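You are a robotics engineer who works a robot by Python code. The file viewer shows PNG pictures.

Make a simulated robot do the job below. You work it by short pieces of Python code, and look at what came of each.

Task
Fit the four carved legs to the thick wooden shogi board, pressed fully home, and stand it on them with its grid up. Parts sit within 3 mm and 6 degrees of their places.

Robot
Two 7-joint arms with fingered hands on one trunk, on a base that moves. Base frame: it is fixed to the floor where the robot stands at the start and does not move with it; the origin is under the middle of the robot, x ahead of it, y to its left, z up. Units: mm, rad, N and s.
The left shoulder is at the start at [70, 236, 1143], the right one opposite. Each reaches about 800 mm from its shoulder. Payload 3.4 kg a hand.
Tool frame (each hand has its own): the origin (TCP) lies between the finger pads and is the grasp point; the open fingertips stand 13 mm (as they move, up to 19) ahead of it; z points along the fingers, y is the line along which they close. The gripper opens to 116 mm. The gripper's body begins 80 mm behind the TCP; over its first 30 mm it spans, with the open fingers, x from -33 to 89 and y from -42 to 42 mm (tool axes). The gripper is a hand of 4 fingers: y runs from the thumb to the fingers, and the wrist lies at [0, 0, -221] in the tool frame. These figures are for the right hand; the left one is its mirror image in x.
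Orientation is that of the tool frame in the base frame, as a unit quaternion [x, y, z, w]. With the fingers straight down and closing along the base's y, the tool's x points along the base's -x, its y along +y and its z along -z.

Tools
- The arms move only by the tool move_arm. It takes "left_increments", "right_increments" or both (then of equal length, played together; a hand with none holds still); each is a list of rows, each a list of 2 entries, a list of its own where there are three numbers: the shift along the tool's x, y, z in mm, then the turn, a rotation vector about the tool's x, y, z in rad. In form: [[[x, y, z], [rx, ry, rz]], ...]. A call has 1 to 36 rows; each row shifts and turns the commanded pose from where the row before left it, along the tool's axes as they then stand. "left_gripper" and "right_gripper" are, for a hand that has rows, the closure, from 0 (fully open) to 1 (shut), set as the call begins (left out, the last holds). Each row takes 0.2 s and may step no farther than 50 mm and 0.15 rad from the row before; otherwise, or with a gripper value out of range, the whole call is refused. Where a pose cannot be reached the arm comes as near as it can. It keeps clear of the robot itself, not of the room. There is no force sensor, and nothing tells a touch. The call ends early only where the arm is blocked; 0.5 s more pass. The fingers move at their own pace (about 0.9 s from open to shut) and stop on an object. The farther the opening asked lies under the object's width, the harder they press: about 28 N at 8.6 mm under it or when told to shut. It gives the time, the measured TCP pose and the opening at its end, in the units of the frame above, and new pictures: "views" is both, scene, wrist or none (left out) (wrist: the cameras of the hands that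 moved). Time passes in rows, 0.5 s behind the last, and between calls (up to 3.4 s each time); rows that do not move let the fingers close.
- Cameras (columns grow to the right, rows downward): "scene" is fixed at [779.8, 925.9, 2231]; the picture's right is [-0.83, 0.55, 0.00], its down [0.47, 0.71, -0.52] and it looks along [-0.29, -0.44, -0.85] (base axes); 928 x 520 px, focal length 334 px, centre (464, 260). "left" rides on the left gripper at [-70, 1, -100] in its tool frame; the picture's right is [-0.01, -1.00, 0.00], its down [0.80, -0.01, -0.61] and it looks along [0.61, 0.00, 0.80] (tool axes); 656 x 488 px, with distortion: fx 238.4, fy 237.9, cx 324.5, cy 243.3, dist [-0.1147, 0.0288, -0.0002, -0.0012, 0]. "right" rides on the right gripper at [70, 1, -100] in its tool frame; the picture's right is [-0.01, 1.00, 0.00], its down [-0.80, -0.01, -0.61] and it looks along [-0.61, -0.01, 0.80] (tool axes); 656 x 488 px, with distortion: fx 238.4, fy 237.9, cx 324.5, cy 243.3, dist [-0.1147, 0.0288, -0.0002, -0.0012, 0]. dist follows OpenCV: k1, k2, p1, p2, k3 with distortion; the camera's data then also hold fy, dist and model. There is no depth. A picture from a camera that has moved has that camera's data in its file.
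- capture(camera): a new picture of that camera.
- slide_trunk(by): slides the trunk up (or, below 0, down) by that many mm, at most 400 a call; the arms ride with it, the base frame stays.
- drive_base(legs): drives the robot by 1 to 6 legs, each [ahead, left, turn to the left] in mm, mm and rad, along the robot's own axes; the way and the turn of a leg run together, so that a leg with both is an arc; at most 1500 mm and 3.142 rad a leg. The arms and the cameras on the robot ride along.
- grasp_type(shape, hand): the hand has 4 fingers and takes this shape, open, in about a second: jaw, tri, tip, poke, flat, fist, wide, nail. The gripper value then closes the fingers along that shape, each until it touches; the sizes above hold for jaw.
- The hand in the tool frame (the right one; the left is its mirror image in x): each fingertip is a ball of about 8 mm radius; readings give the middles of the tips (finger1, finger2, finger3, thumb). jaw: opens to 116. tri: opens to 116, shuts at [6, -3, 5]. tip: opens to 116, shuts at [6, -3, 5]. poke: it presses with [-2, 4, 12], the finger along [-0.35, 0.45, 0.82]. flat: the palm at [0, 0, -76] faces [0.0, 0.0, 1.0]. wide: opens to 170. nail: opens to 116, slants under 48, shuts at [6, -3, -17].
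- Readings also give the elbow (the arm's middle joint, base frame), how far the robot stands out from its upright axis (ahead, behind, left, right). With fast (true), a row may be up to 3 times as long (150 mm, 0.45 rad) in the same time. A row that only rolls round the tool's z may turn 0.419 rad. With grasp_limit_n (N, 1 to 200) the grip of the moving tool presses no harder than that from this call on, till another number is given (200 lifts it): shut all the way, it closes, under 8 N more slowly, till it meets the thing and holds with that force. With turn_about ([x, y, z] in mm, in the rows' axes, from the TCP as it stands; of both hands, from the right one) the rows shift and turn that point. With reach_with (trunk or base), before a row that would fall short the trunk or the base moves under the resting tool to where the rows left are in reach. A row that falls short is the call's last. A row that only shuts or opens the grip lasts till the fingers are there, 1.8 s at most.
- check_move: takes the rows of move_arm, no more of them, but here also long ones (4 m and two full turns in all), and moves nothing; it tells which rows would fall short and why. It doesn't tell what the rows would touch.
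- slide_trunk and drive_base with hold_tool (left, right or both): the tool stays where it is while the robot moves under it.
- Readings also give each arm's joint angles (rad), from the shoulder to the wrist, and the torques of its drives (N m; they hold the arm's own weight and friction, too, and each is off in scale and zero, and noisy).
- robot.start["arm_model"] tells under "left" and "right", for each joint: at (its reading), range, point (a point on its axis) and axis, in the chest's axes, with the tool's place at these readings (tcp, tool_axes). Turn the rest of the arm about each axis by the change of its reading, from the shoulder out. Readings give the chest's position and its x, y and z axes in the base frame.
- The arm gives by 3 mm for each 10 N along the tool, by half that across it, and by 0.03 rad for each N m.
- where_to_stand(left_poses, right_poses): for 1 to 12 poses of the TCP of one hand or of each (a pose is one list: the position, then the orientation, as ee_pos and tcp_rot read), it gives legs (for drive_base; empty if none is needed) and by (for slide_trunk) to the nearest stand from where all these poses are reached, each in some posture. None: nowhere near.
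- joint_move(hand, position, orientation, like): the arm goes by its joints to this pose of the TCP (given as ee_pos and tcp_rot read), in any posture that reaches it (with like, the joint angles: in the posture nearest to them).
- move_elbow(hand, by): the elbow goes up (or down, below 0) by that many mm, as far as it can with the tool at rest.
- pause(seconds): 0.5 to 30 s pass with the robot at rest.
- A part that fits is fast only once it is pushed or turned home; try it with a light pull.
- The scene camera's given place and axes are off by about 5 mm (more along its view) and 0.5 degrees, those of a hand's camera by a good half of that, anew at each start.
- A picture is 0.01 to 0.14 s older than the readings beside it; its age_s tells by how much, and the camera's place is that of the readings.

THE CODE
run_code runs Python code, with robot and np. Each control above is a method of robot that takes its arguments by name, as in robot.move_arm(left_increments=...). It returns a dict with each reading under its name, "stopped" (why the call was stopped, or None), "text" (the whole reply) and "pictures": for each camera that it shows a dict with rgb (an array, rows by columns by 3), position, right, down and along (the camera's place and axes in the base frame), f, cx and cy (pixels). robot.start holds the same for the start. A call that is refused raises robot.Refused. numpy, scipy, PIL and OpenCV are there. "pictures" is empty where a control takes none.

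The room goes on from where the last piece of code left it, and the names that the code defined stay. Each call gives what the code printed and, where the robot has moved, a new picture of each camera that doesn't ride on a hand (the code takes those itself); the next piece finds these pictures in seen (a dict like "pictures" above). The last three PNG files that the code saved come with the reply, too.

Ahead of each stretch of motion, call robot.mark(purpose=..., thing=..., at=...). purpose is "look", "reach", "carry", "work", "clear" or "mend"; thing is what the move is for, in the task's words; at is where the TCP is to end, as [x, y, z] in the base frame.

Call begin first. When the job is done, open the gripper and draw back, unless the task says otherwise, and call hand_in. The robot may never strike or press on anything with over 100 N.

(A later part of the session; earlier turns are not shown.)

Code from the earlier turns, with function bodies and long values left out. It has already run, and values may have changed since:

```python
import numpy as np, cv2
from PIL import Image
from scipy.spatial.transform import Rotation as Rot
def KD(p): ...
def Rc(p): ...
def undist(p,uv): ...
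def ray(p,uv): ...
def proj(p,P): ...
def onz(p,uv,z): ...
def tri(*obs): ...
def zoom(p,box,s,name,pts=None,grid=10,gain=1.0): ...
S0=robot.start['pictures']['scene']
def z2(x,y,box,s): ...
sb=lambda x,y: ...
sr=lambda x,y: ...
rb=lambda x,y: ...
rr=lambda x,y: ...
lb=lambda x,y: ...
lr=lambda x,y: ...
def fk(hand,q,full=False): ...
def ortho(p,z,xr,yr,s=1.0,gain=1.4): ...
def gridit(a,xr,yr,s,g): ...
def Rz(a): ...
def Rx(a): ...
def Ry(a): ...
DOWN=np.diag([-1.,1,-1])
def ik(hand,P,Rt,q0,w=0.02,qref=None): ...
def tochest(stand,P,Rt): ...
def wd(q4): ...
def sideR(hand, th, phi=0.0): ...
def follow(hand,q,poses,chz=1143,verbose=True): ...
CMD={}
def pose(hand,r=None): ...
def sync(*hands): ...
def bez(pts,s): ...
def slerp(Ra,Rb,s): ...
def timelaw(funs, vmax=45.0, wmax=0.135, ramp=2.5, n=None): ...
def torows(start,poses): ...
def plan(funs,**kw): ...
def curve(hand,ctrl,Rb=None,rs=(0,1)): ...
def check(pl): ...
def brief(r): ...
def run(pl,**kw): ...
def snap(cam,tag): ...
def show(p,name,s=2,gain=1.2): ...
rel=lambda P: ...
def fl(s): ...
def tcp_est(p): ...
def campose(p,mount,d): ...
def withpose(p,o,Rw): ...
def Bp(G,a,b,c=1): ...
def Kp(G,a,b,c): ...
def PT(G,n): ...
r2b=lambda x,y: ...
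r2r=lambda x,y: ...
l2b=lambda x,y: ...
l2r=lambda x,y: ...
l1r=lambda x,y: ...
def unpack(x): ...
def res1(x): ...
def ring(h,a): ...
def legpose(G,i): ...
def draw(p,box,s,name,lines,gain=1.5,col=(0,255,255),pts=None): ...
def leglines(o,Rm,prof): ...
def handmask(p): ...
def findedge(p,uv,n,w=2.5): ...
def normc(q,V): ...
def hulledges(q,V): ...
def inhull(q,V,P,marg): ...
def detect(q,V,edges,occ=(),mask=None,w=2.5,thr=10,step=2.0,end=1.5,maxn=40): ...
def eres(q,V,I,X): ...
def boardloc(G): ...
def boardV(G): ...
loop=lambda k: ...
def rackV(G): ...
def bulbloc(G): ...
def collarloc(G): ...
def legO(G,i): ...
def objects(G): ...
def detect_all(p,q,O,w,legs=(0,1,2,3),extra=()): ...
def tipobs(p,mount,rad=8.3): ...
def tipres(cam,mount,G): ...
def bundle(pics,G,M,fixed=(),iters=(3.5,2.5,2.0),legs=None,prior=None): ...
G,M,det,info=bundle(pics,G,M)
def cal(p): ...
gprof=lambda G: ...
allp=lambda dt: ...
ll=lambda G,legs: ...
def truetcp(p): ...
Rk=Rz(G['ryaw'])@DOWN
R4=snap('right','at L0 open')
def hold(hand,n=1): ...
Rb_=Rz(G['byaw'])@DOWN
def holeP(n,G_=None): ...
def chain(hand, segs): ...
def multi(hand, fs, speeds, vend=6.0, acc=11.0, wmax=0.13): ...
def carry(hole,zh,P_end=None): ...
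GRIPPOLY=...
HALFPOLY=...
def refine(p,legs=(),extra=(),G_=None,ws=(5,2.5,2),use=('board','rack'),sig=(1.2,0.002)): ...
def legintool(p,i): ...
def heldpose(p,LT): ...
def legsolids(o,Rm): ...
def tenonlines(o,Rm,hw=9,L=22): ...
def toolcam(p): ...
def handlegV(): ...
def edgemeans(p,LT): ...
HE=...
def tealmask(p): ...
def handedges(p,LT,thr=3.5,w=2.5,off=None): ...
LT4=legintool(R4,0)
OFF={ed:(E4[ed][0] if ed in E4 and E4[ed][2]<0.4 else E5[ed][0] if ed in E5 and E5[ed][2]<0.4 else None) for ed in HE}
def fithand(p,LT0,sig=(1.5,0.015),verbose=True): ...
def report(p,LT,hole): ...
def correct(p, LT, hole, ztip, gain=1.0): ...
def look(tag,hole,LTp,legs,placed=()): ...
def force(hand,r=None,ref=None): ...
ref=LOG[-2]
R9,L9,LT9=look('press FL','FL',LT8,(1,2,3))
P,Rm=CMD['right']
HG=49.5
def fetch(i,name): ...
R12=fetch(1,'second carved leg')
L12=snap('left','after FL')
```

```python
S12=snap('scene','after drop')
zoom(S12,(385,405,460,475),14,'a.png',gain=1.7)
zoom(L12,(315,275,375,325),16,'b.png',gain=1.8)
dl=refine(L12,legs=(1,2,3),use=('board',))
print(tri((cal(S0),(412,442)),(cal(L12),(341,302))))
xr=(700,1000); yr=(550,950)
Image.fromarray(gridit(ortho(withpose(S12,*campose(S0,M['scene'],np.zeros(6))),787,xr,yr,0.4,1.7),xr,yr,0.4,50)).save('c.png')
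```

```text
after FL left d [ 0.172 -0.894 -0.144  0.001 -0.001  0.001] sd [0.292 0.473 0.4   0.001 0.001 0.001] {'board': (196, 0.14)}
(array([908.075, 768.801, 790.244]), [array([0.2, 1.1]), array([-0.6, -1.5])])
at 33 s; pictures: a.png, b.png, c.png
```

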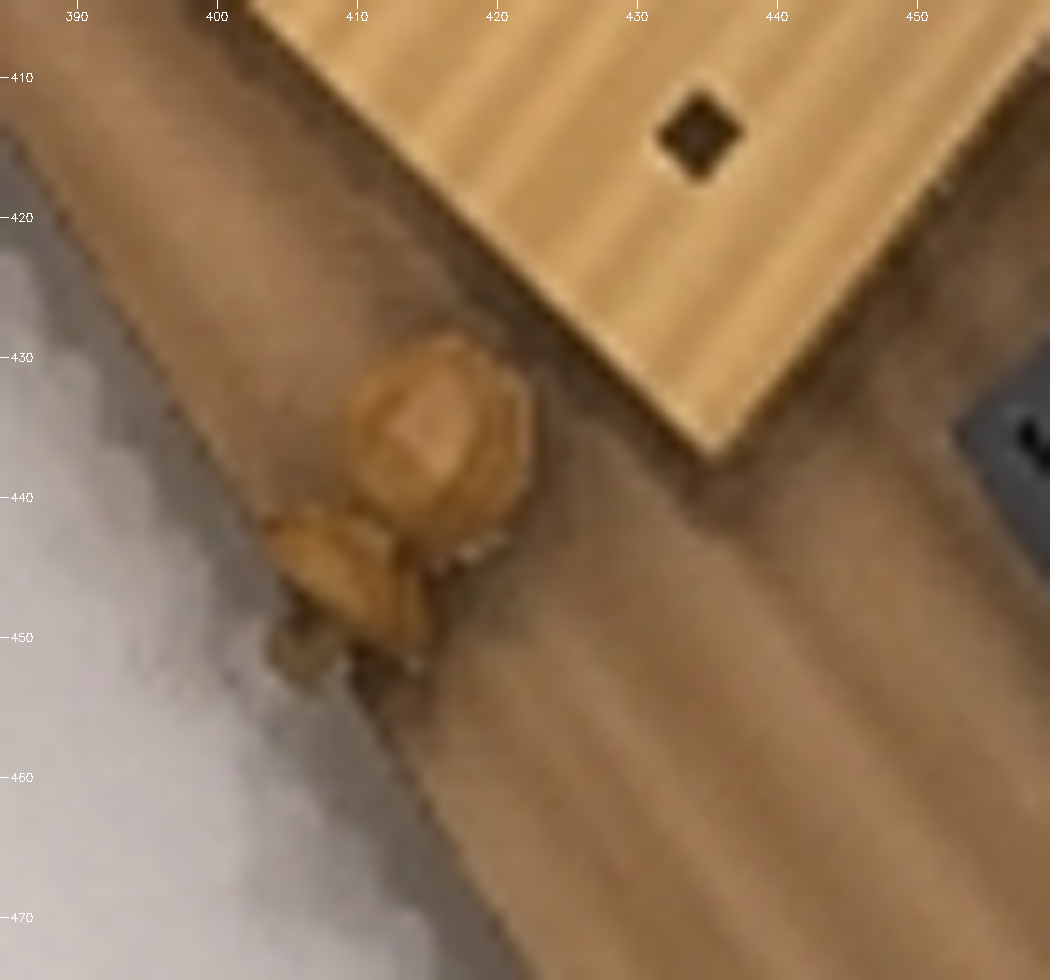

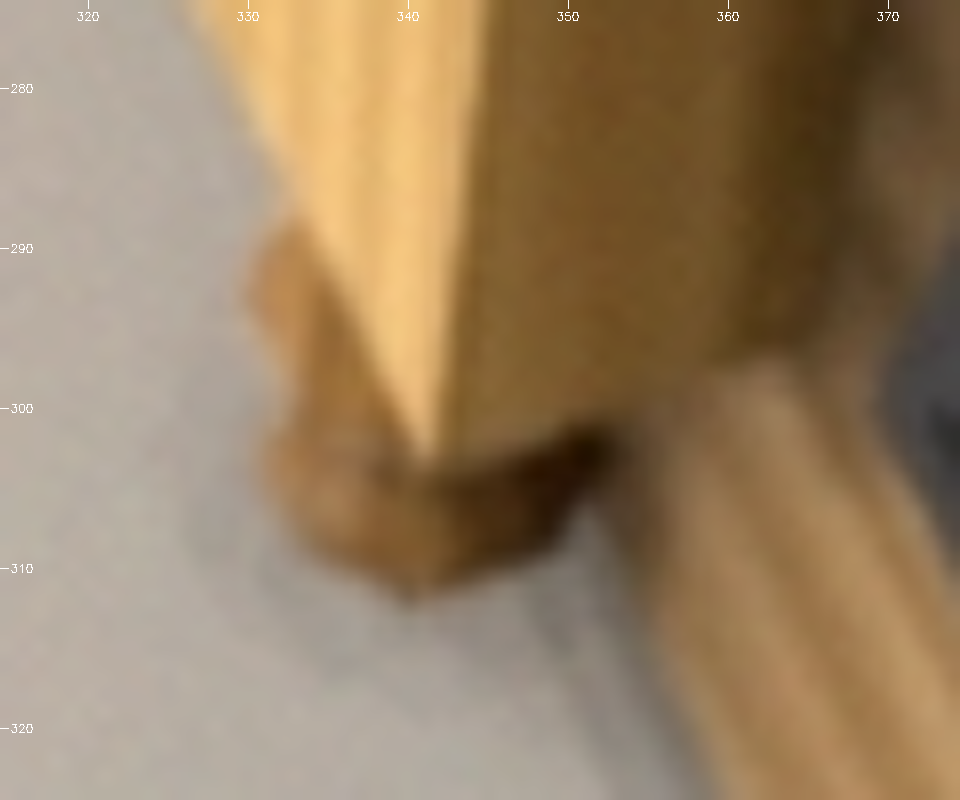

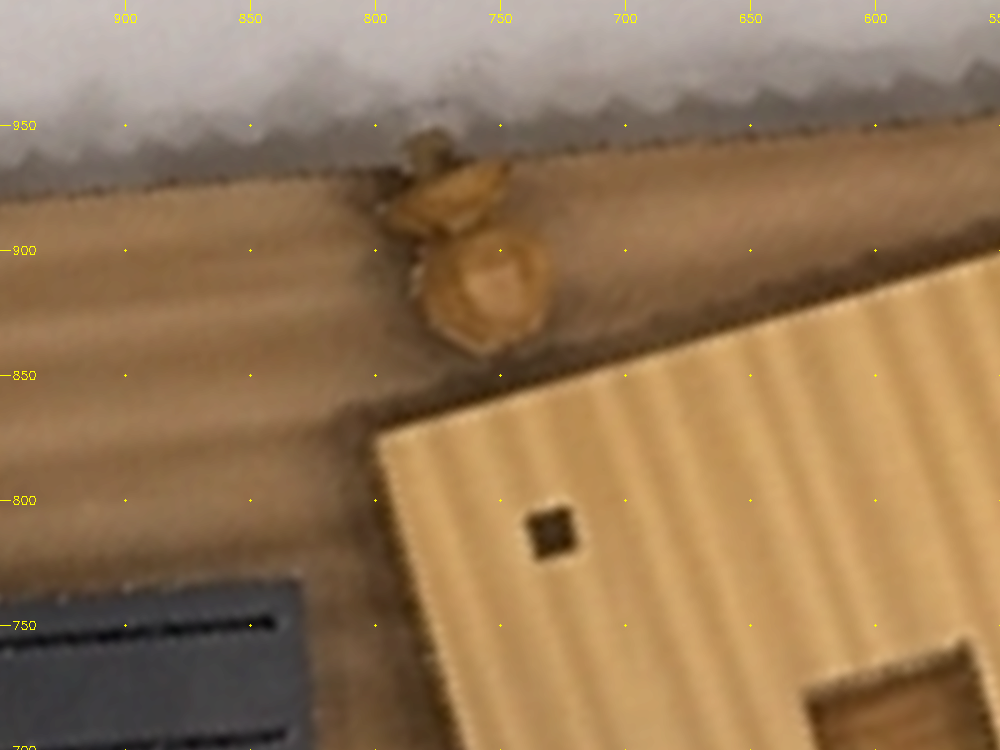

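```python
def grip(p,i):
    t,Rl=legintool(p,i); P,Rm=CMD['right']; Pt,Rt=truetcp(p)
    Pn=P+Rt@(t-[-0.3,0,HG]); Rn=slerp(np.eye(3),Rk@Rt.T,0.7)@Rm
    r=run({'right':[(Pn,Rn)]*4},right_gripper=1.0); print(r['right_fingertips'])
    g=snap('right','L%d gripped'%i); g['poly']=GRIPPOLY
    dt=refine(g,legs=tuple(range(i,4)),use=('board','rack','col','bulb'))
    LTg=legintool(g,i); print('leg in tool',LTg[0],Rot.from_matrix(LTg[1]@DOWN).as_rotvec())
    return g,LTg,r
def carry2(hole,LTg,ztip,via=None,err=(0,0,0)):
    P=CMD['right'][0]; h=holeP(hole)
    Rn=Rz(G['byaw'])@LTg[1].T
    e=h+[0,0,ztip]-Rn@(LTg[0]+LTg[1]@[0,0,G['hc']-22])-np.array(err)
    up=P+[0,0,24]
    fs=chain('right',[([up],None,(0,1)),([[up[0],up[1],945],via if via is not None else [up[0]-5,up[1]+90,945],[e[0],e[1],945],e],slerp(Rb_,Rn,0.5),(0.25,0.85))])
    return multi('right',fs,[12,46],vend=4),e
R13,LT13,r=grip(R12,1)
if 30<r['right_width']<48:
    pl,e=carry2('FR',LT13,10.0,via=[615,290,945]); print(np.array([p for p,_ in pl['right']]).round().T)
    c=check(pl)
    if 'every row is in reach' in c['text']:
        robot.mark(purpose='carry',thing='second carved leg',at=[round(e[0]),round(e[1]),867])
        r=run(pl); ref=r
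        R14,L14,LT14=look('hover FR','FR',LT13,(2,3))
```

```text
t 34.5 stopped None
 left pos [432.2 886.2 934.1] err [-0.1  0.9 -0.6] rot err [-0.003  0.002  0.001] w 116.0 q [ 0.86  1.78 -1.42  2.24  2.81 -0.94 -1.96]
 right pos [618.1 131.1 835. ] err [-0.8 -1.8  2.6] rot err [-0.007 -0.003 -0.008] w 44.4 q [ 1.42  2.08 -1.76  1.85  1.55 -1.23 -1.57]
[[19.1, 31.2, 4.5], [-19.2, 31.6, 5.5], [-18.7, -30.1, 4.6], [17.4, -29.0, 4.5]]
L1 gripped right d [-0.889 -1.124 -1.44   0.002  0.003  0.002] sd [0.105 0.092 0.144 0.001 0.001 0.   ] {'board': (83, 0.1), 'bulb1': (28, 0.2), 'col1': (41, 0.23), 'bulb2': (32, 1.01), 'col2': (26, 0.84)}
leg in tool [-0.322  0.861 49.811] [-0.002  0.    -0.003]
[[619. 619. 619. 619. 624. 635. 652. 671. 692. 716. 740. 766. 793. 818. 836. 847. 849.]
 [133. 133. 134. 142. 165. 202. 242. 281. 319. 355. 391. 426. 460. 488. 508. 519. 521.]
 [841. 852. 865. 886. 907. 922. 930. 934. 936. 936. 935. 932. 927. 920. 911. 900. 892.]]
every row is in reach
right fingertips at the last pose, as now bent (base frame): [[821.0, 546.0, 888.0], [858.0, 557.0, 888.0], [875.0, 498.0, 888.0], [839.0, 489.0, 889.0]]
t 39.2 stopped None
 left pos [432.6 886.2 934.5] err [ 0.3  0.9 -0.2] rot err [-0.003  0.002  0.001] w 116.0 q [ 0.9   1.77 -1.48  2.24  2.8  -0.93 -1.96]
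 right pos [847.2 520.5 892.2] err [-1.5 -0.9 -0.1] rot err [ 0.001  0.    -0.003] w 0.0 q [ 1.42  0.74 -1.44  1.23  1.45 -1.56 -1.06]
in hand shift [-1.526  1.83  -0.462 -0.011  0.016 -0.002] sd [0.258 0.126 0.426 0.009 0.004 0.012] 32
hover FR right d [-0.105 -0.829 -0.434 -0.001 -0.002 -0.001] sd [0.11  0.092 0.154 0.001 0.001 0.   ] {'board': (175, 0.11)}
tenon tip from mortise [-1.13  1.17  9.29] tilt [ 0.011  0.015 -0.001]
hover FR left d [ 0.056 -0.55  -0.146  0.003 -0.002  0.001] sd [0.297 0.493 0.41  0.001 0.001 0.001] {'board': (188, 0.14)}
[[18.8, 5.3, 3.6], [-18.7, 5.1, 3.7], [-19.1, -3.5, 3.5], [19.0, -4.4, 2.9]] [13.7, 0.79, 6.1, 0.92, 0.06, -0.07, -0.06]
at 39 s; pictures: scene, a.png, b.png
```

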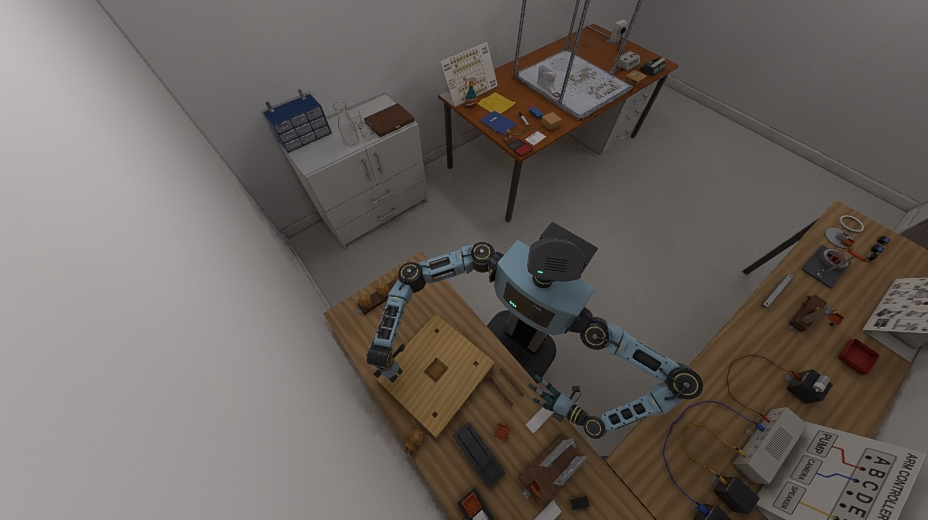

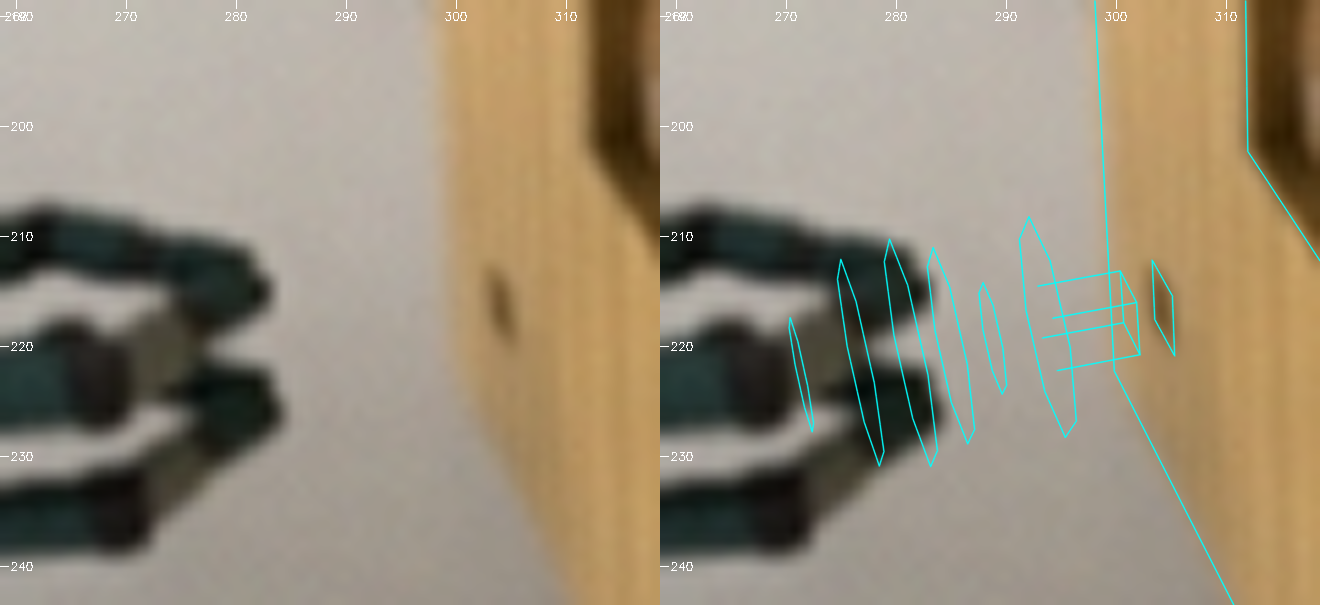

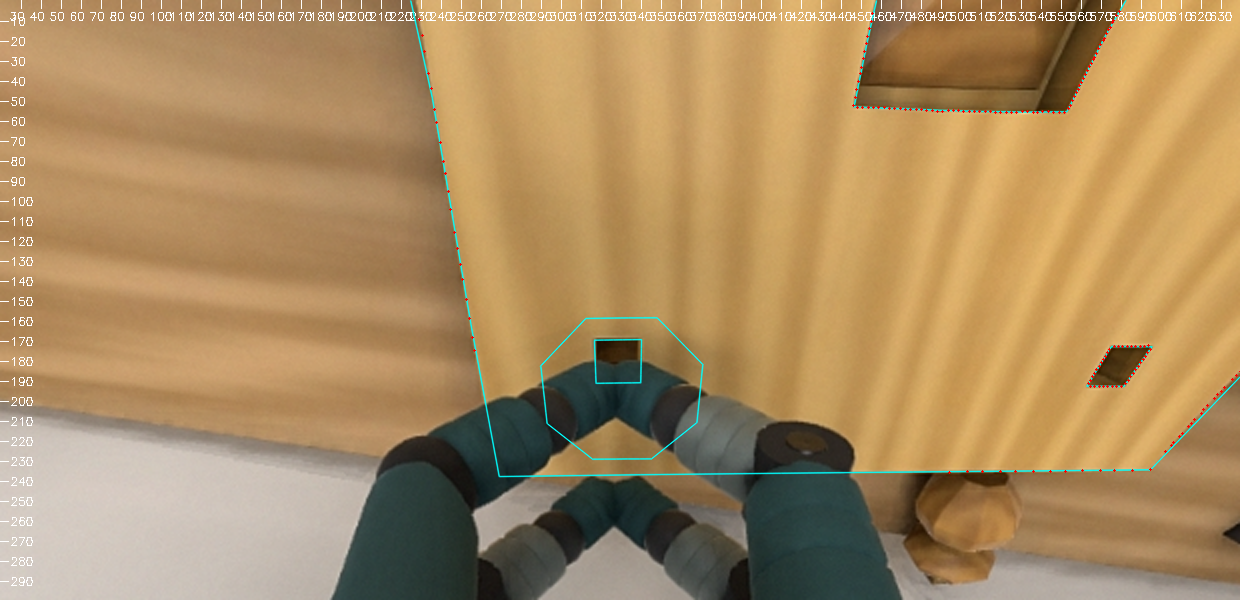

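```python
S14=snap('scene','after miss')
dl=refine(L14,legs=(1,2,3),use=('board','rack'))
a=draw(cal(L14),(245,10,310,155),7,'a.png',[],gain=1.7); b=draw(cal(L14),(245,10,310,155),7,'a.png',ll(G,(1,2,3)),gain=1.7)
Image.fromarray(np.hstack([a,b])).save('a.png')
zoom(S14,(345,245,445,325),10,'b.png',gain=1.7)
zoom(R14,(455,220,555,305),11,'c.png',gain=1.5)
```

```text
hover FR left d [ 0.086 -0.122 -0.026  0.002 -0.001  0.   ] sd [0.284 0.42  0.377 0.001 0.001 0.001] {'board': (194, 0.15), 'rack': (26, 0.13)}
at 39 s; pictures: a.png, b.png, c.png
```

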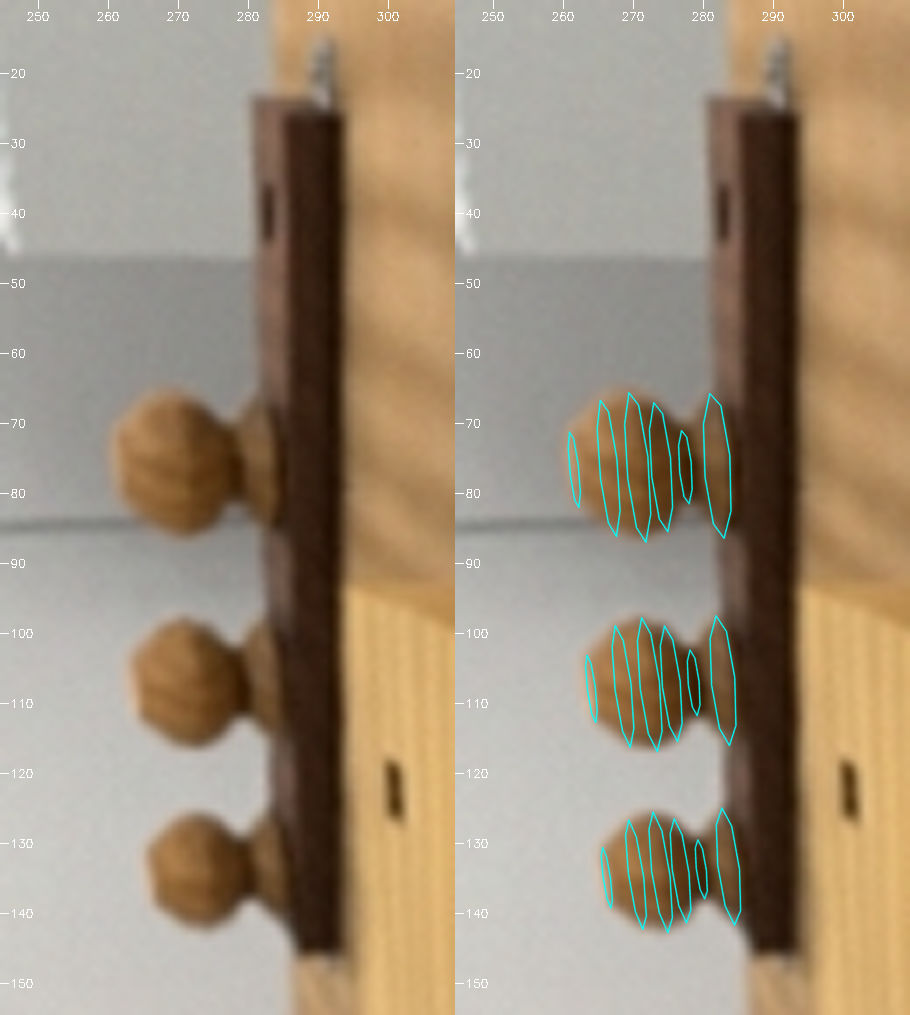

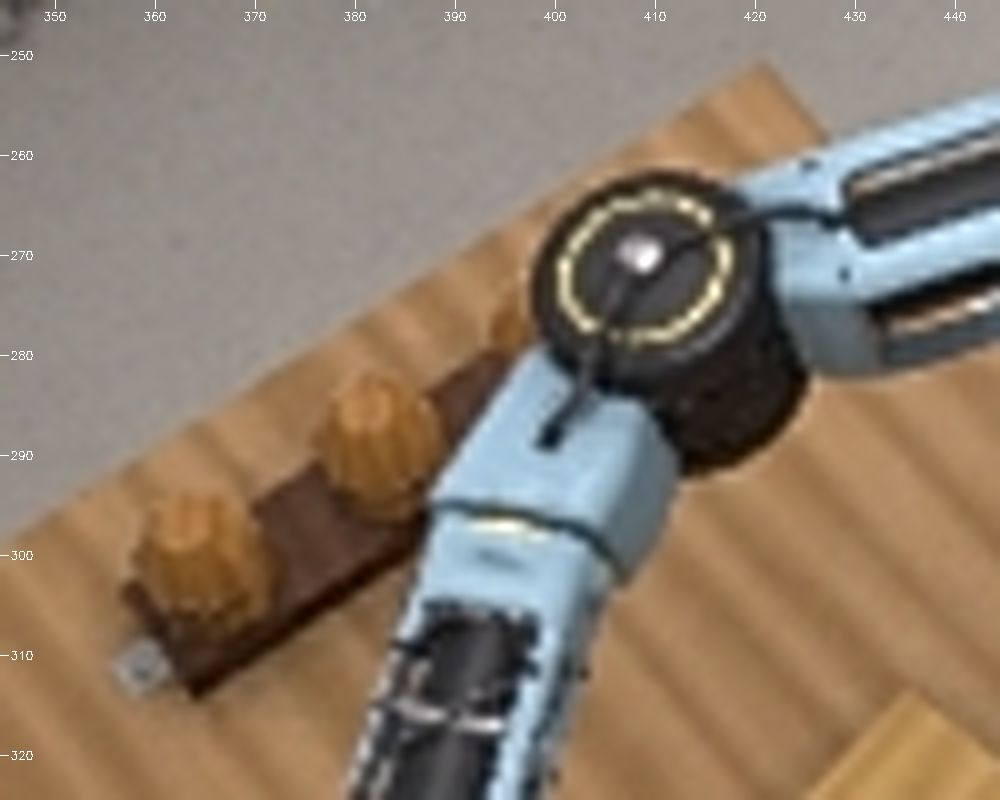

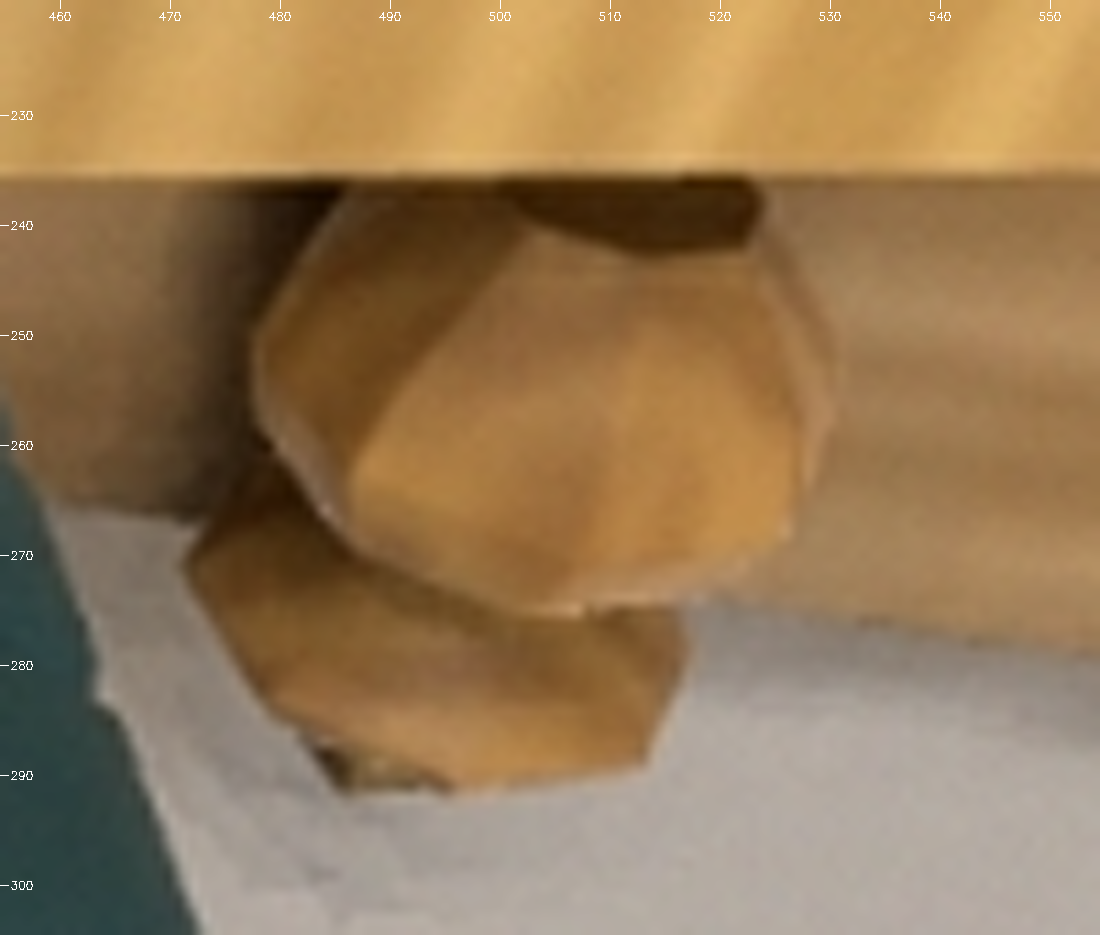

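```python
HG=49.0
def fetch(i,name,purpose='reach',rise=24,top=965,bias=(1.7,0.9,0)):
    P=CMD['right'][0]; tg=legO(G,i)+[0,0,HG]+bias
    dn=tg+[0,0,25]
    segs=[]; sp=[]
    if rise: segs.append(([P+[0,0,rise]],None,(0,1))); sp.append(16)
    segs+=[([[P[0],P[1],top],[tg[0],tg[1],top+10],dn],Rk,(0.15,0.8)),([tg],None,(0,1))]; sp+=[46,18]
    pl=multi('right',chain('right',segs),sp,vend=4)
    print(np.array([p for p,_ in pl['right']]).round().T)
    c=check(pl)
    if 'every row is in reach' not in c['text']: return
    robot.mark(purpose=purpose,thing=name,at=tg.round().tolist())
    r=run(pl,right_gripper=0.3)
    p=snap('right','at L%d open'%i); p['poly']=HALFPOLY
    dt=refine(p,legs=tuple(range(i,4)),use=('board','rack','col','bulb'))
    t,Rm=legintool(p,i); print('leg in tool',t,Rot.from_matrix(Rm@DOWN).as_rotvec())
    draw(cal(p),(170,0,490,370),3,'a.png',ll(G,(i,)),pts=allp(dt))
    return p
R15=fetch(1,'second carved leg',purpose='mend',rise=0,top=930)
```

```text
[[846. 836. 821. 800. 777. 754. 731. 708. 685. 663. 641. 625. 619. 619. 619.]
 [517. 501. 475. 439. 400. 361. 322. 283. 244. 206. 169. 143. 132. 132. 132.]
 [899. 906. 912. 917. 919. 920. 920. 917. 913. 906. 895. 879. 859. 841. 832.]]
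every row is in reach
right fingertips at the last pose, as now bent (base frame): [[598.0, 137.0, 830.0], [635.0, 140.0, 830.0], [636.0, 131.0, 830.0], [598.0, 128.0, 831.0]]
t 43.3 stopped None
 left pos [431.4 884.2 935.4] err [-0.9 -1.1  0.7] rot err [-0.003  0.002  0.001] w 116.0 q [ 0.89  1.78 -1.44  2.25  2.8  -0.94 -1.94]
 right pos [618.6 134.3 832. ] err [-0.5  2.   0. ] rot err [-0.     0.004 -0.004] w 80.7 q [ 1.29  2.06 -1.69  1.86  1.6  -1.19 -1.56]
at L1 open right d [ 1.091 -1.436 -0.573  0.     0.004  0.006] sd [0.079 0.041 0.107 0.    0.001 0.   ] {'board': (84, 0.09), 'bulb1': (95, 0.27), 'col1': (57, 0.21), 'bulb2': (33, 0.87), 'col2': (28, 0.71)}
leg in tool [ 1.197 -1.089 47.819] [-0.    -0.007  0.002]
at 43 s; pictures: scene, a.png
```

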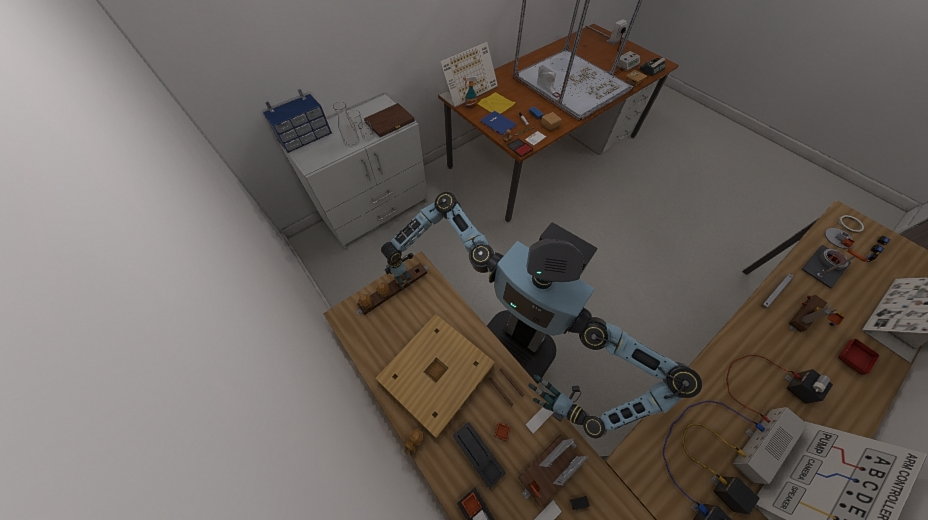

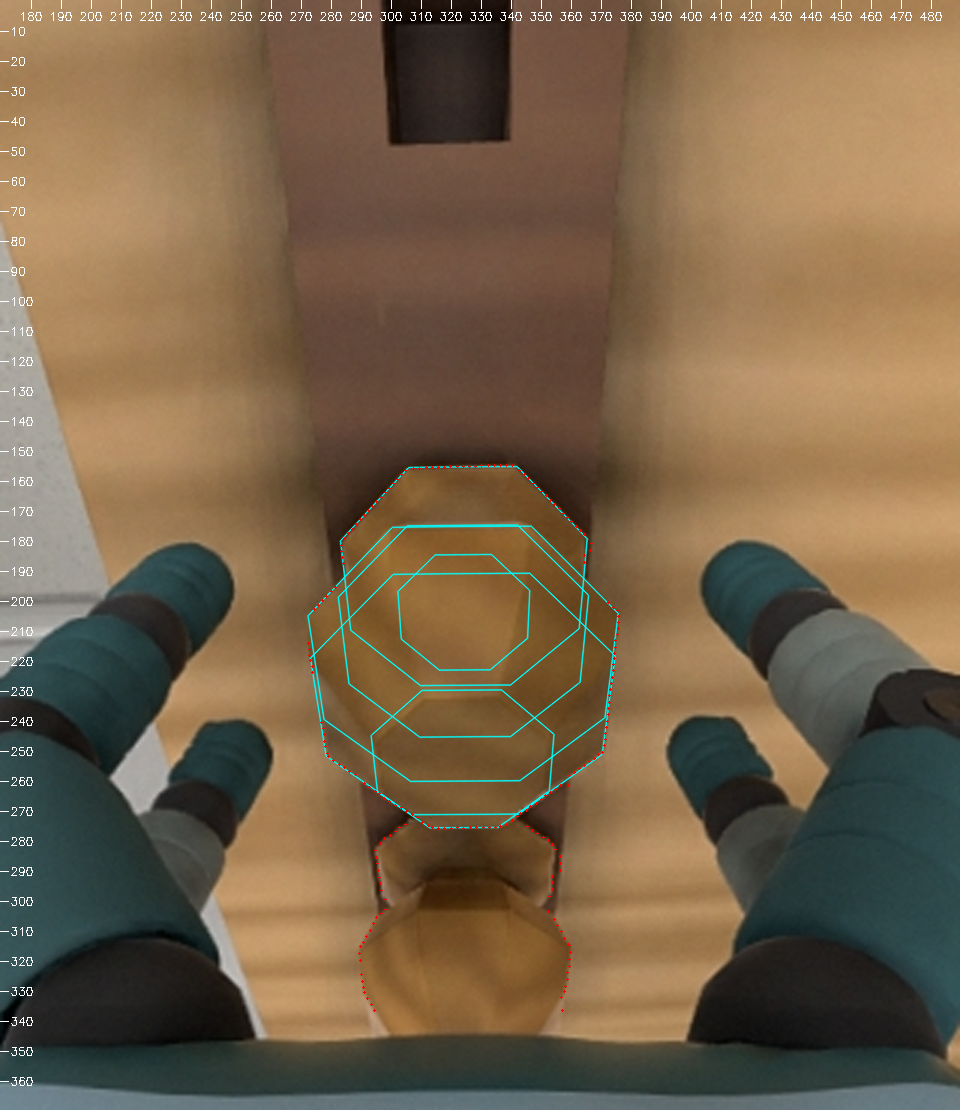

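```python
def grip(p,i):
    r=run(hold('right'),right_gripper=1.0); print(r['right_fingertips'])
    g=snap('right','L%d gripped'%i); g['poly']=GRIPPOLY
    LTg=fithand(g,legintool(p,i)); LTg=fithand(g,LTg); print('leg in tool',LTg[0],Rot.from_matrix(LTg[1]@DOWN).as_rotvec())
    Vh=handlegV()@LTg[1].T+LTg[0]
    draw(toolcam(g),(220,130,430,310),5,'a.png',[Vh[list(e)] for e in HE])
    return g,LTg,r
R16,LT16,r=grip(R15,1)
```

```text
t 45.4 stopped None
 left pos [431.5 884.1 935.4] err [-0.8 -1.2  0.7] rot err [-0.003  0.002  0.001] w 116.0 q [ 0.89  1.78 -1.44  2.25  2.8  -0.94 -1.94]
 right pos [618.7 134.3 831.7] err [-0.4  2.  -0.3] rot err [-0.     0.004 -0.004] w 41.6 q [ 1.29  2.06 -1.69  1.86  1.6  -1.19 -1.56]
[[18.8, 28.0, 4.4], [-19.5, 25.9, 4.2], [-18.2, -26.8, 4.0], [19.2, -28.1, 2.7]]
in hand shift [-0.481  0.951 -1.369  0.013  0.013  0.004] sd [0.104 0.045 0.189 0.002 0.002 0.003] 191
in hand shift [ 0.011  0.002 -0.021  0.    -0.    -0.   ] sd [0.102 0.045 0.186 0.002 0.002 0.003] 191
leg in tool [ 1.323 -0.749 46.426] [0.013 0.006 0.006]
at 45 s; pictures: scene, a.png
```

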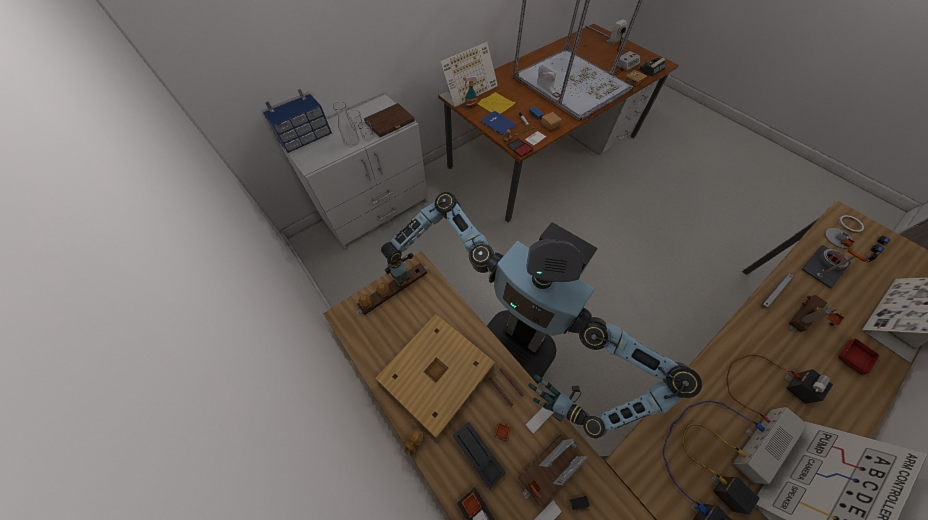

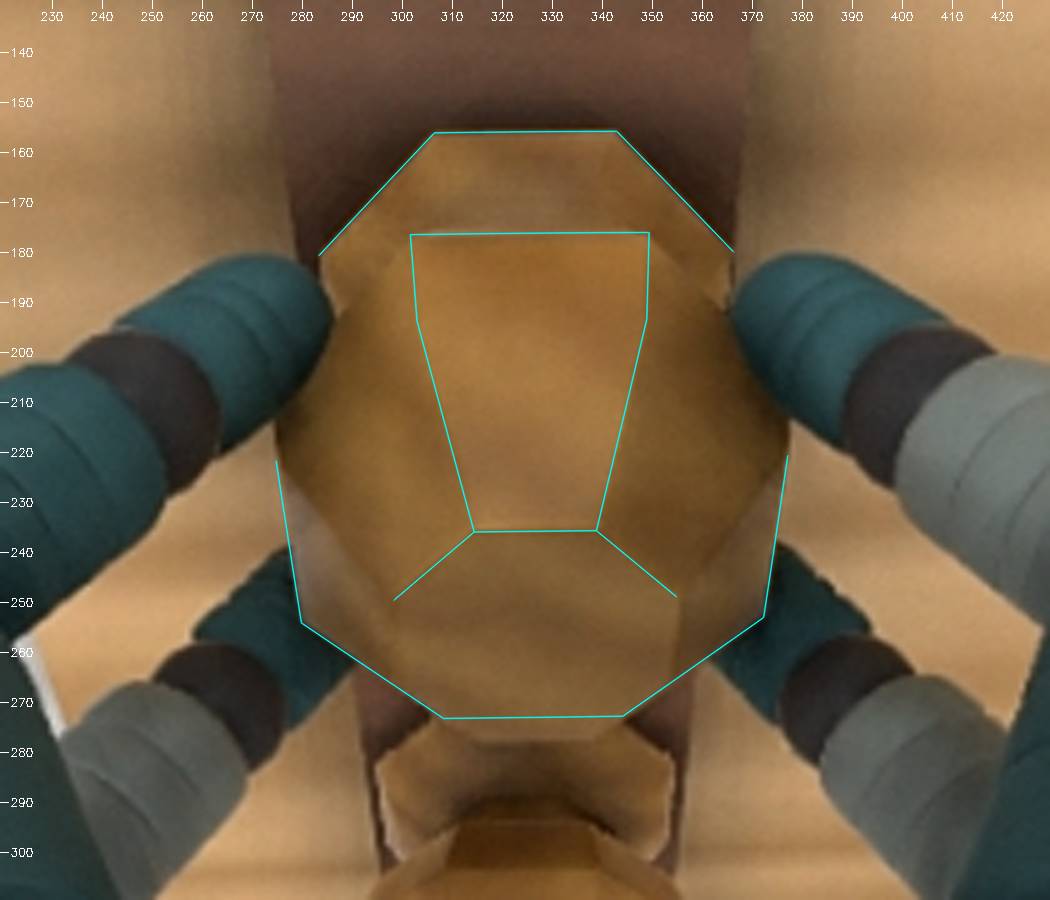

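```python
pl,e=carry2('FR',LT16,10.0,via=[615,290,945],err=(-1,-1,0)); print(np.array([p for p,_ in pl['right']]).round().T)
c=check(pl)
if 'every row is in reach' in c['text']:
    robot.mark(purpose='carry',thing='second carved leg',at=[round(e[0]),round(e[1]),864])
    r=run(pl); ref=r
    R17,L17,LT17=look('hover FR','FR',LT16,(2,3))
```

```text
[[619. 619. 619. 620. 624. 636. 653. 672. 694. 717. 742. 768. 795. 820. 838. 849. 851.]
 [132. 132. 133. 141. 166. 203. 243. 282. 320. 357. 393. 428. 462. 491. 511. 522. 524.]
 [841. 852. 865. 887. 908. 922. 930. 934. 936. 936. 934. 931. 925. 918. 908. 897. 889.]]
every row is in reach
right fingertips at the last pose, as now bent (base frame): [[824.0, 545.0, 886.0], [861.0, 554.0, 886.0], [876.0, 504.0, 886.0], [840.0, 491.0, 886.0]]
t 49.4 stopped None
 left pos [433.3 886.8 935.2] err [1.  1.5 0.5] rot err [-0.003  0.002  0.001] w 116.0 q [ 0.88  1.78 -1.44  2.25  2.8  -0.94 -1.96]
 right pos [851.  523.9 891. ] err [0.2 0.2 2.1] rot err [-0.002  0.006 -0.006] w 40.1 q [ 1.39  0.71 -1.36  1.2   1.42 -1.6  -1.08]
in hand shift [ 0.048 -0.223 -0.988  0.072 -0.001  0.008] sd [0.148 0.057 0.285 0.002 0.002 0.004] 188
hover FR right d [-0.919 -0.079  0.519 -0.    -0.001 -0.001] sd [0.112 0.097 0.155 0.001 0.001 0.   ] {'board': (169, 0.12)}
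tenon tip from mortise [ 0.85 -4.36 13.47] tilt [-0.08   0.006 -0.017]
hover FR left d [-0.284 -0.671 -0.504  0.002 -0.002  0.   ] sd [0.29  0.479 0.389 0.001 0.001 0.001] {'board': (206, 0.14)}
[[19.1, 27.4, 4.3], [-18.9, 25.2, 3.6], [-18.9, -25.9, 4.0], [19.9, -27.4, 3.3]] [13.49, 0.9, 5.87, 1.14, -0.09, 0.02, -0.1]
at 49 s; pictures: scene, a.png, b.png
```

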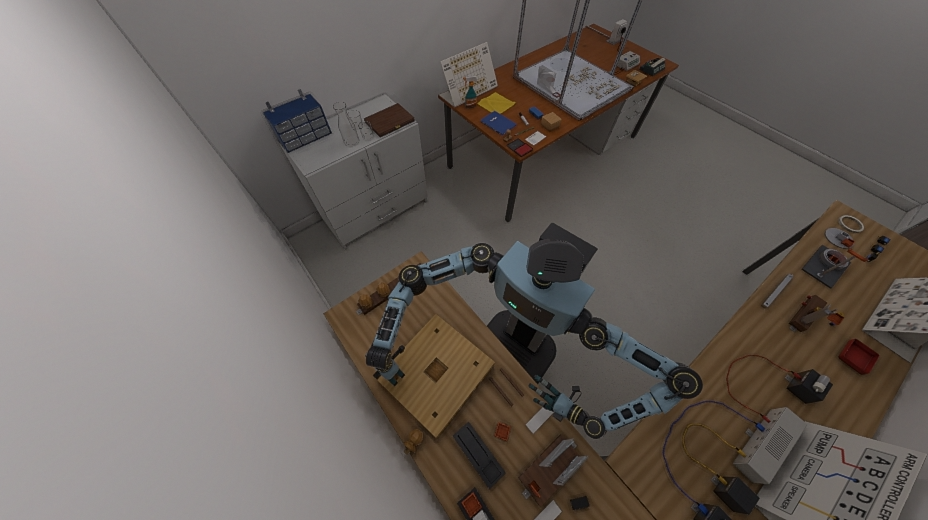

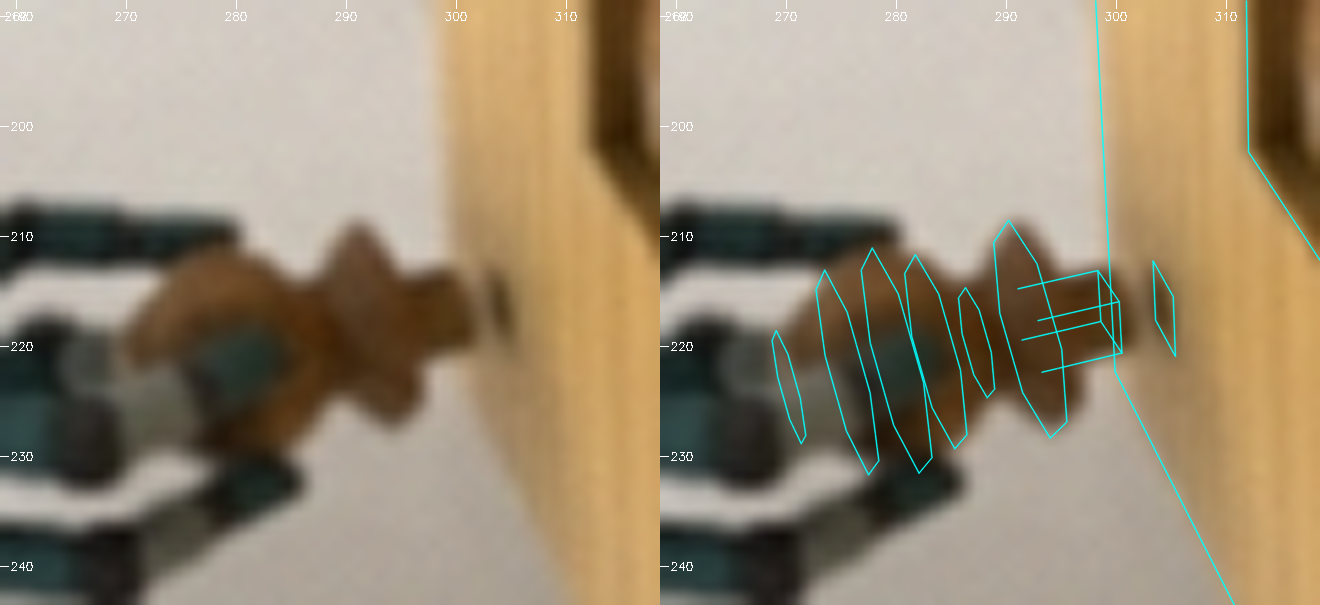

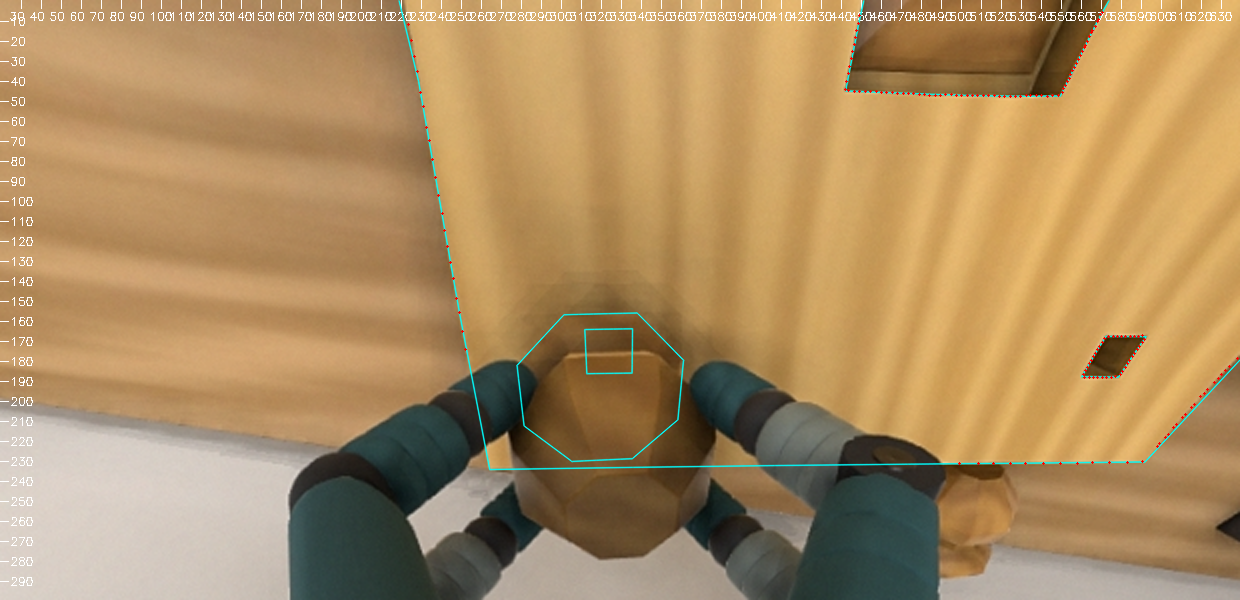

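```python
for k in range(2): LT17=fithand(R17,LT17,sig=(2,0.03))
report(R17,LT17,'FR')
Vh=handlegV()@LT17[1].T+LT17[0]
draw(toolcam(R17),(250,135,400,295),7,'a.png',[Vh[list(e)] for e in HE],pts=handedges(R17,LT17)[3],gain=1.9)
print(LT17[0],Rot.from_matrix(LT17[1]@DOWN).as_rotvec()); print(edgemeans(R17,LT17))
```

```text
in hand shift [-0.079  0.001  0.18   0.001  0.001  0.   ] sd [0.152 0.057 0.297 0.002 0.002 0.004] 185
in hand shift [-0.099  0.013  0.214  0.     0.001  0.   ] sd [0.162 0.058 0.318 0.002 0.002 0.004] 185
tenon tip from mortise [ 0.86 -4.45 13.09] tilt [-0.081  0.009 -0.018]
[ 1.305 -4.352 45.66 ] [0.087 0.007 0.015]
{(2, 3): (0.01, 23, 0.12), (3, 4): (-0.19, 26, 0.47), (4, 5): (0.08, 21, 0.17), (23, 16): (-1.45, 4, 0.85), (16, 17): (-2.32, 14, 0.11), (22, 23): (1.22, 15, 0.27), (17, 18): (0.33, 12, 0.97), (21, 22): (-0.18, 11, 0.74), (27, 28): (-0.41, 16, 0.1), (26, 27): (-0.15, 12, 0.29), (28, 29): (-0.46, 13, 0.43), (11, 19): (-0.26, 8, 0.76), (12, 20): (0.22, 10, 0.12), (19, 27): (0.31, 32, 0.25), (20, 28): (0.41, 31, 0.21), (11, 12): (-1.26, 35, 0.17)}
at 49 s; pictures: a.png
```

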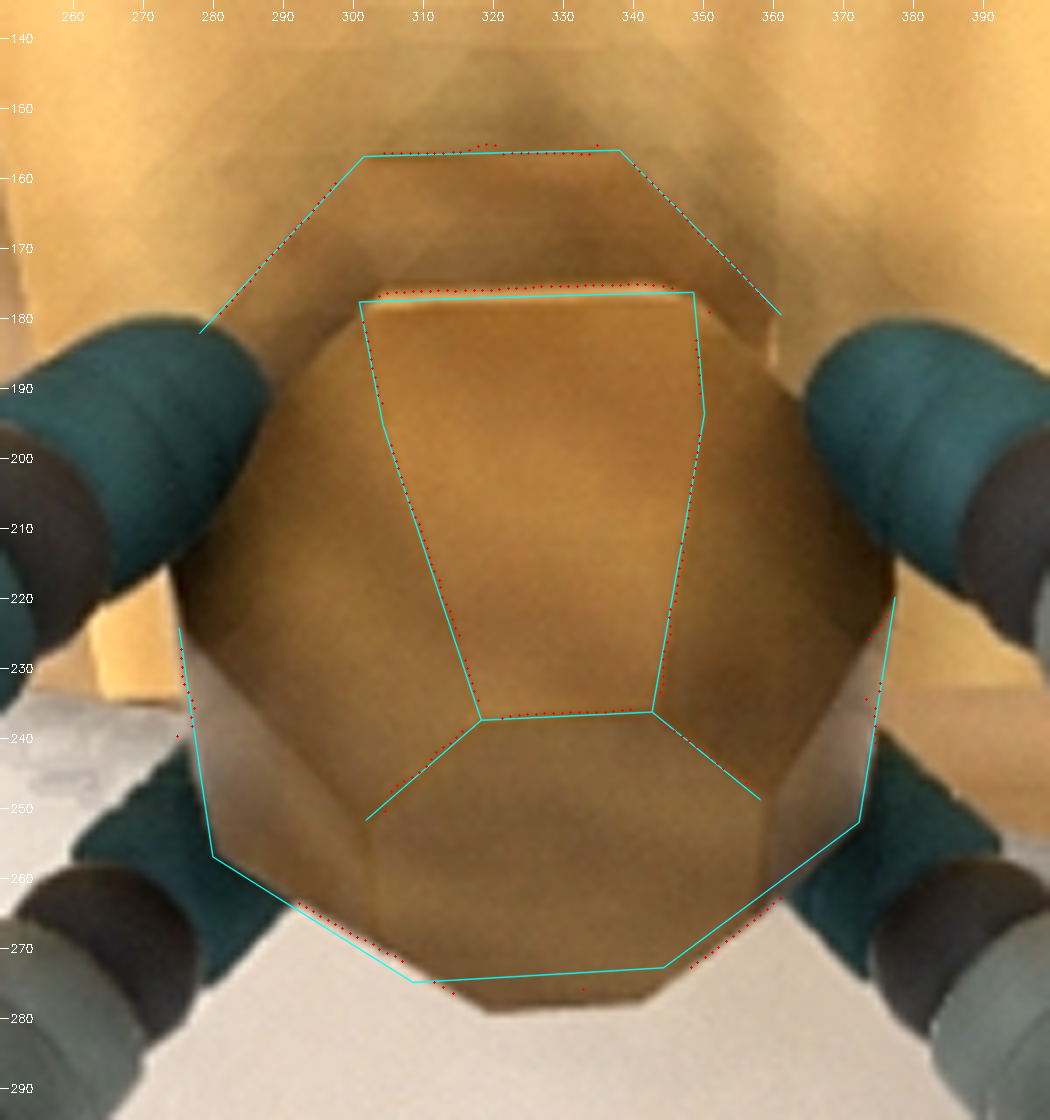

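```python
HE.append((31,24)); OFF[(22,23)]=None
E4=edgemeans(R4,LT4); print(E4[(31,24)],edgemeans(R12,legintool(R12,1))); OFF[(31,24)]=E4[(31,24)][0]
LT17=fithand(R17,LT17,sig=(2,0.03)); report(R17,LT17,'FR')
def correct(p,LT,hole,ztip,gain=1.0,rg=0.95):
    o,Rl=heldpose(p,LT); P,Rm=truetcp(p)
    dR=slerp(np.eye(3),Rz(G['byaw'])@Rl.T,rg)
    tip=o+Rl@[0,0,G['hc']-22]
    Pn=holeP(hole)+[0,0,ztip]-dR@(tip-P)
    d=Pn-P; d[:2]*=gain
    return CMD['right'][0]+d,dR@CMD['right'][1]
Pn,Rn=correct(R17,LT17,'FR',6.0); P=CMD['right'][0]; print(Pn-P)
r=run(plan({'right':curve('right',[[Pn[0],Pn[1],P[2]-2],Pn],Rn)},vmax=6,wmax=0.05)); ref=r
R18,L18,LT18=look('low FR','FR',LT17,(2,3))
```

```text
(-1.08, 12, 0.03) {(2, 3): (0.04, 23, 0.05), (3, 4): (0.14, 25, 0.04), (4, 5): (-0.03, 23, 0.05), (16, 17): (-0.32, 22, 0.62), (22, 23): (-0.38, 23, 0.62), (17, 18): (-0.0, 22, 0.14), (21, 22): (-0.01, 22, 0.13), (27, 28): (-0.19, 15, 0.1), (26, 27): (0.92, 12, 0.87), (28, 29): (-0.22, 12, 0.07), (11, 19): (-0.29, 10, 0.25), (12, 20): (-0.89, 3, 0.21), (19, 27): (0.14, 30, 0.18), (20, 28): (0.34, 28, 0.71), (11, 12): (0.86, 34, 0.91), (31, 24): (-1.01, 13, 0.11)}
in hand shift [-0.203 -0.038  0.446 -0.     0.002  0.004] sd [0.127 0.058 0.223 0.002 0.002 0.004] 184
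tenon tip from mortise [ 0.9  -4.48 12.64] tilt [-0.081  0.011 -0.021]
[-1.47  -0.736 -6.397]
t 52.0 stopped None
 left pos [433.3 886.8 935.2] err [1.  1.5 0.5] rot err [-0.003  0.002  0.001] w 116.0 q [ 0.88  1.78 -1.44  2.25  2.8  -0.94 -1.95]
 right pos [849.  524.2 881.7] err [-0.3  1.3 -0.8] rot err [-0.007 -0.001 -0.007] w 40.1 q [ 1.35  0.76 -1.33  1.22  1.45 -1.55 -1.12]
in hand shift [ 0.094  0.128 -0.214  0.003 -0.001 -0.007] sd [0.129 0.064 0.239 0.002 0.002 0.004] 181
low FR right d [-0.381 -1.183  1.02  -0.002 -0.001  0.   ] sd [0.094 0.088 0.143 0.    0.001 0.   ] {'board': (169, 0.12)}
tenon tip from mortise [-0.4  -1.74  4.62] tilt [-0.013 -0.006  0.006]
low FR left d [-0.188 -0.741 -0.483  0.002 -0.002  0.   ] sd [0.29  0.482 0.394 0.001 0.001 0.001] {'board': (196, 0.14)}
[[19.1, 27.4, 4.3], [-18.9, 25.2, 3.6], [-18.9, -25.9, 4.0], [19.9, -27.4, 3.3]] [14.2, 0.65, 6.28, 0.67, 0.12, -0.1, -0.09]
at 52 s; pictures: scene, a.png, b.png
```

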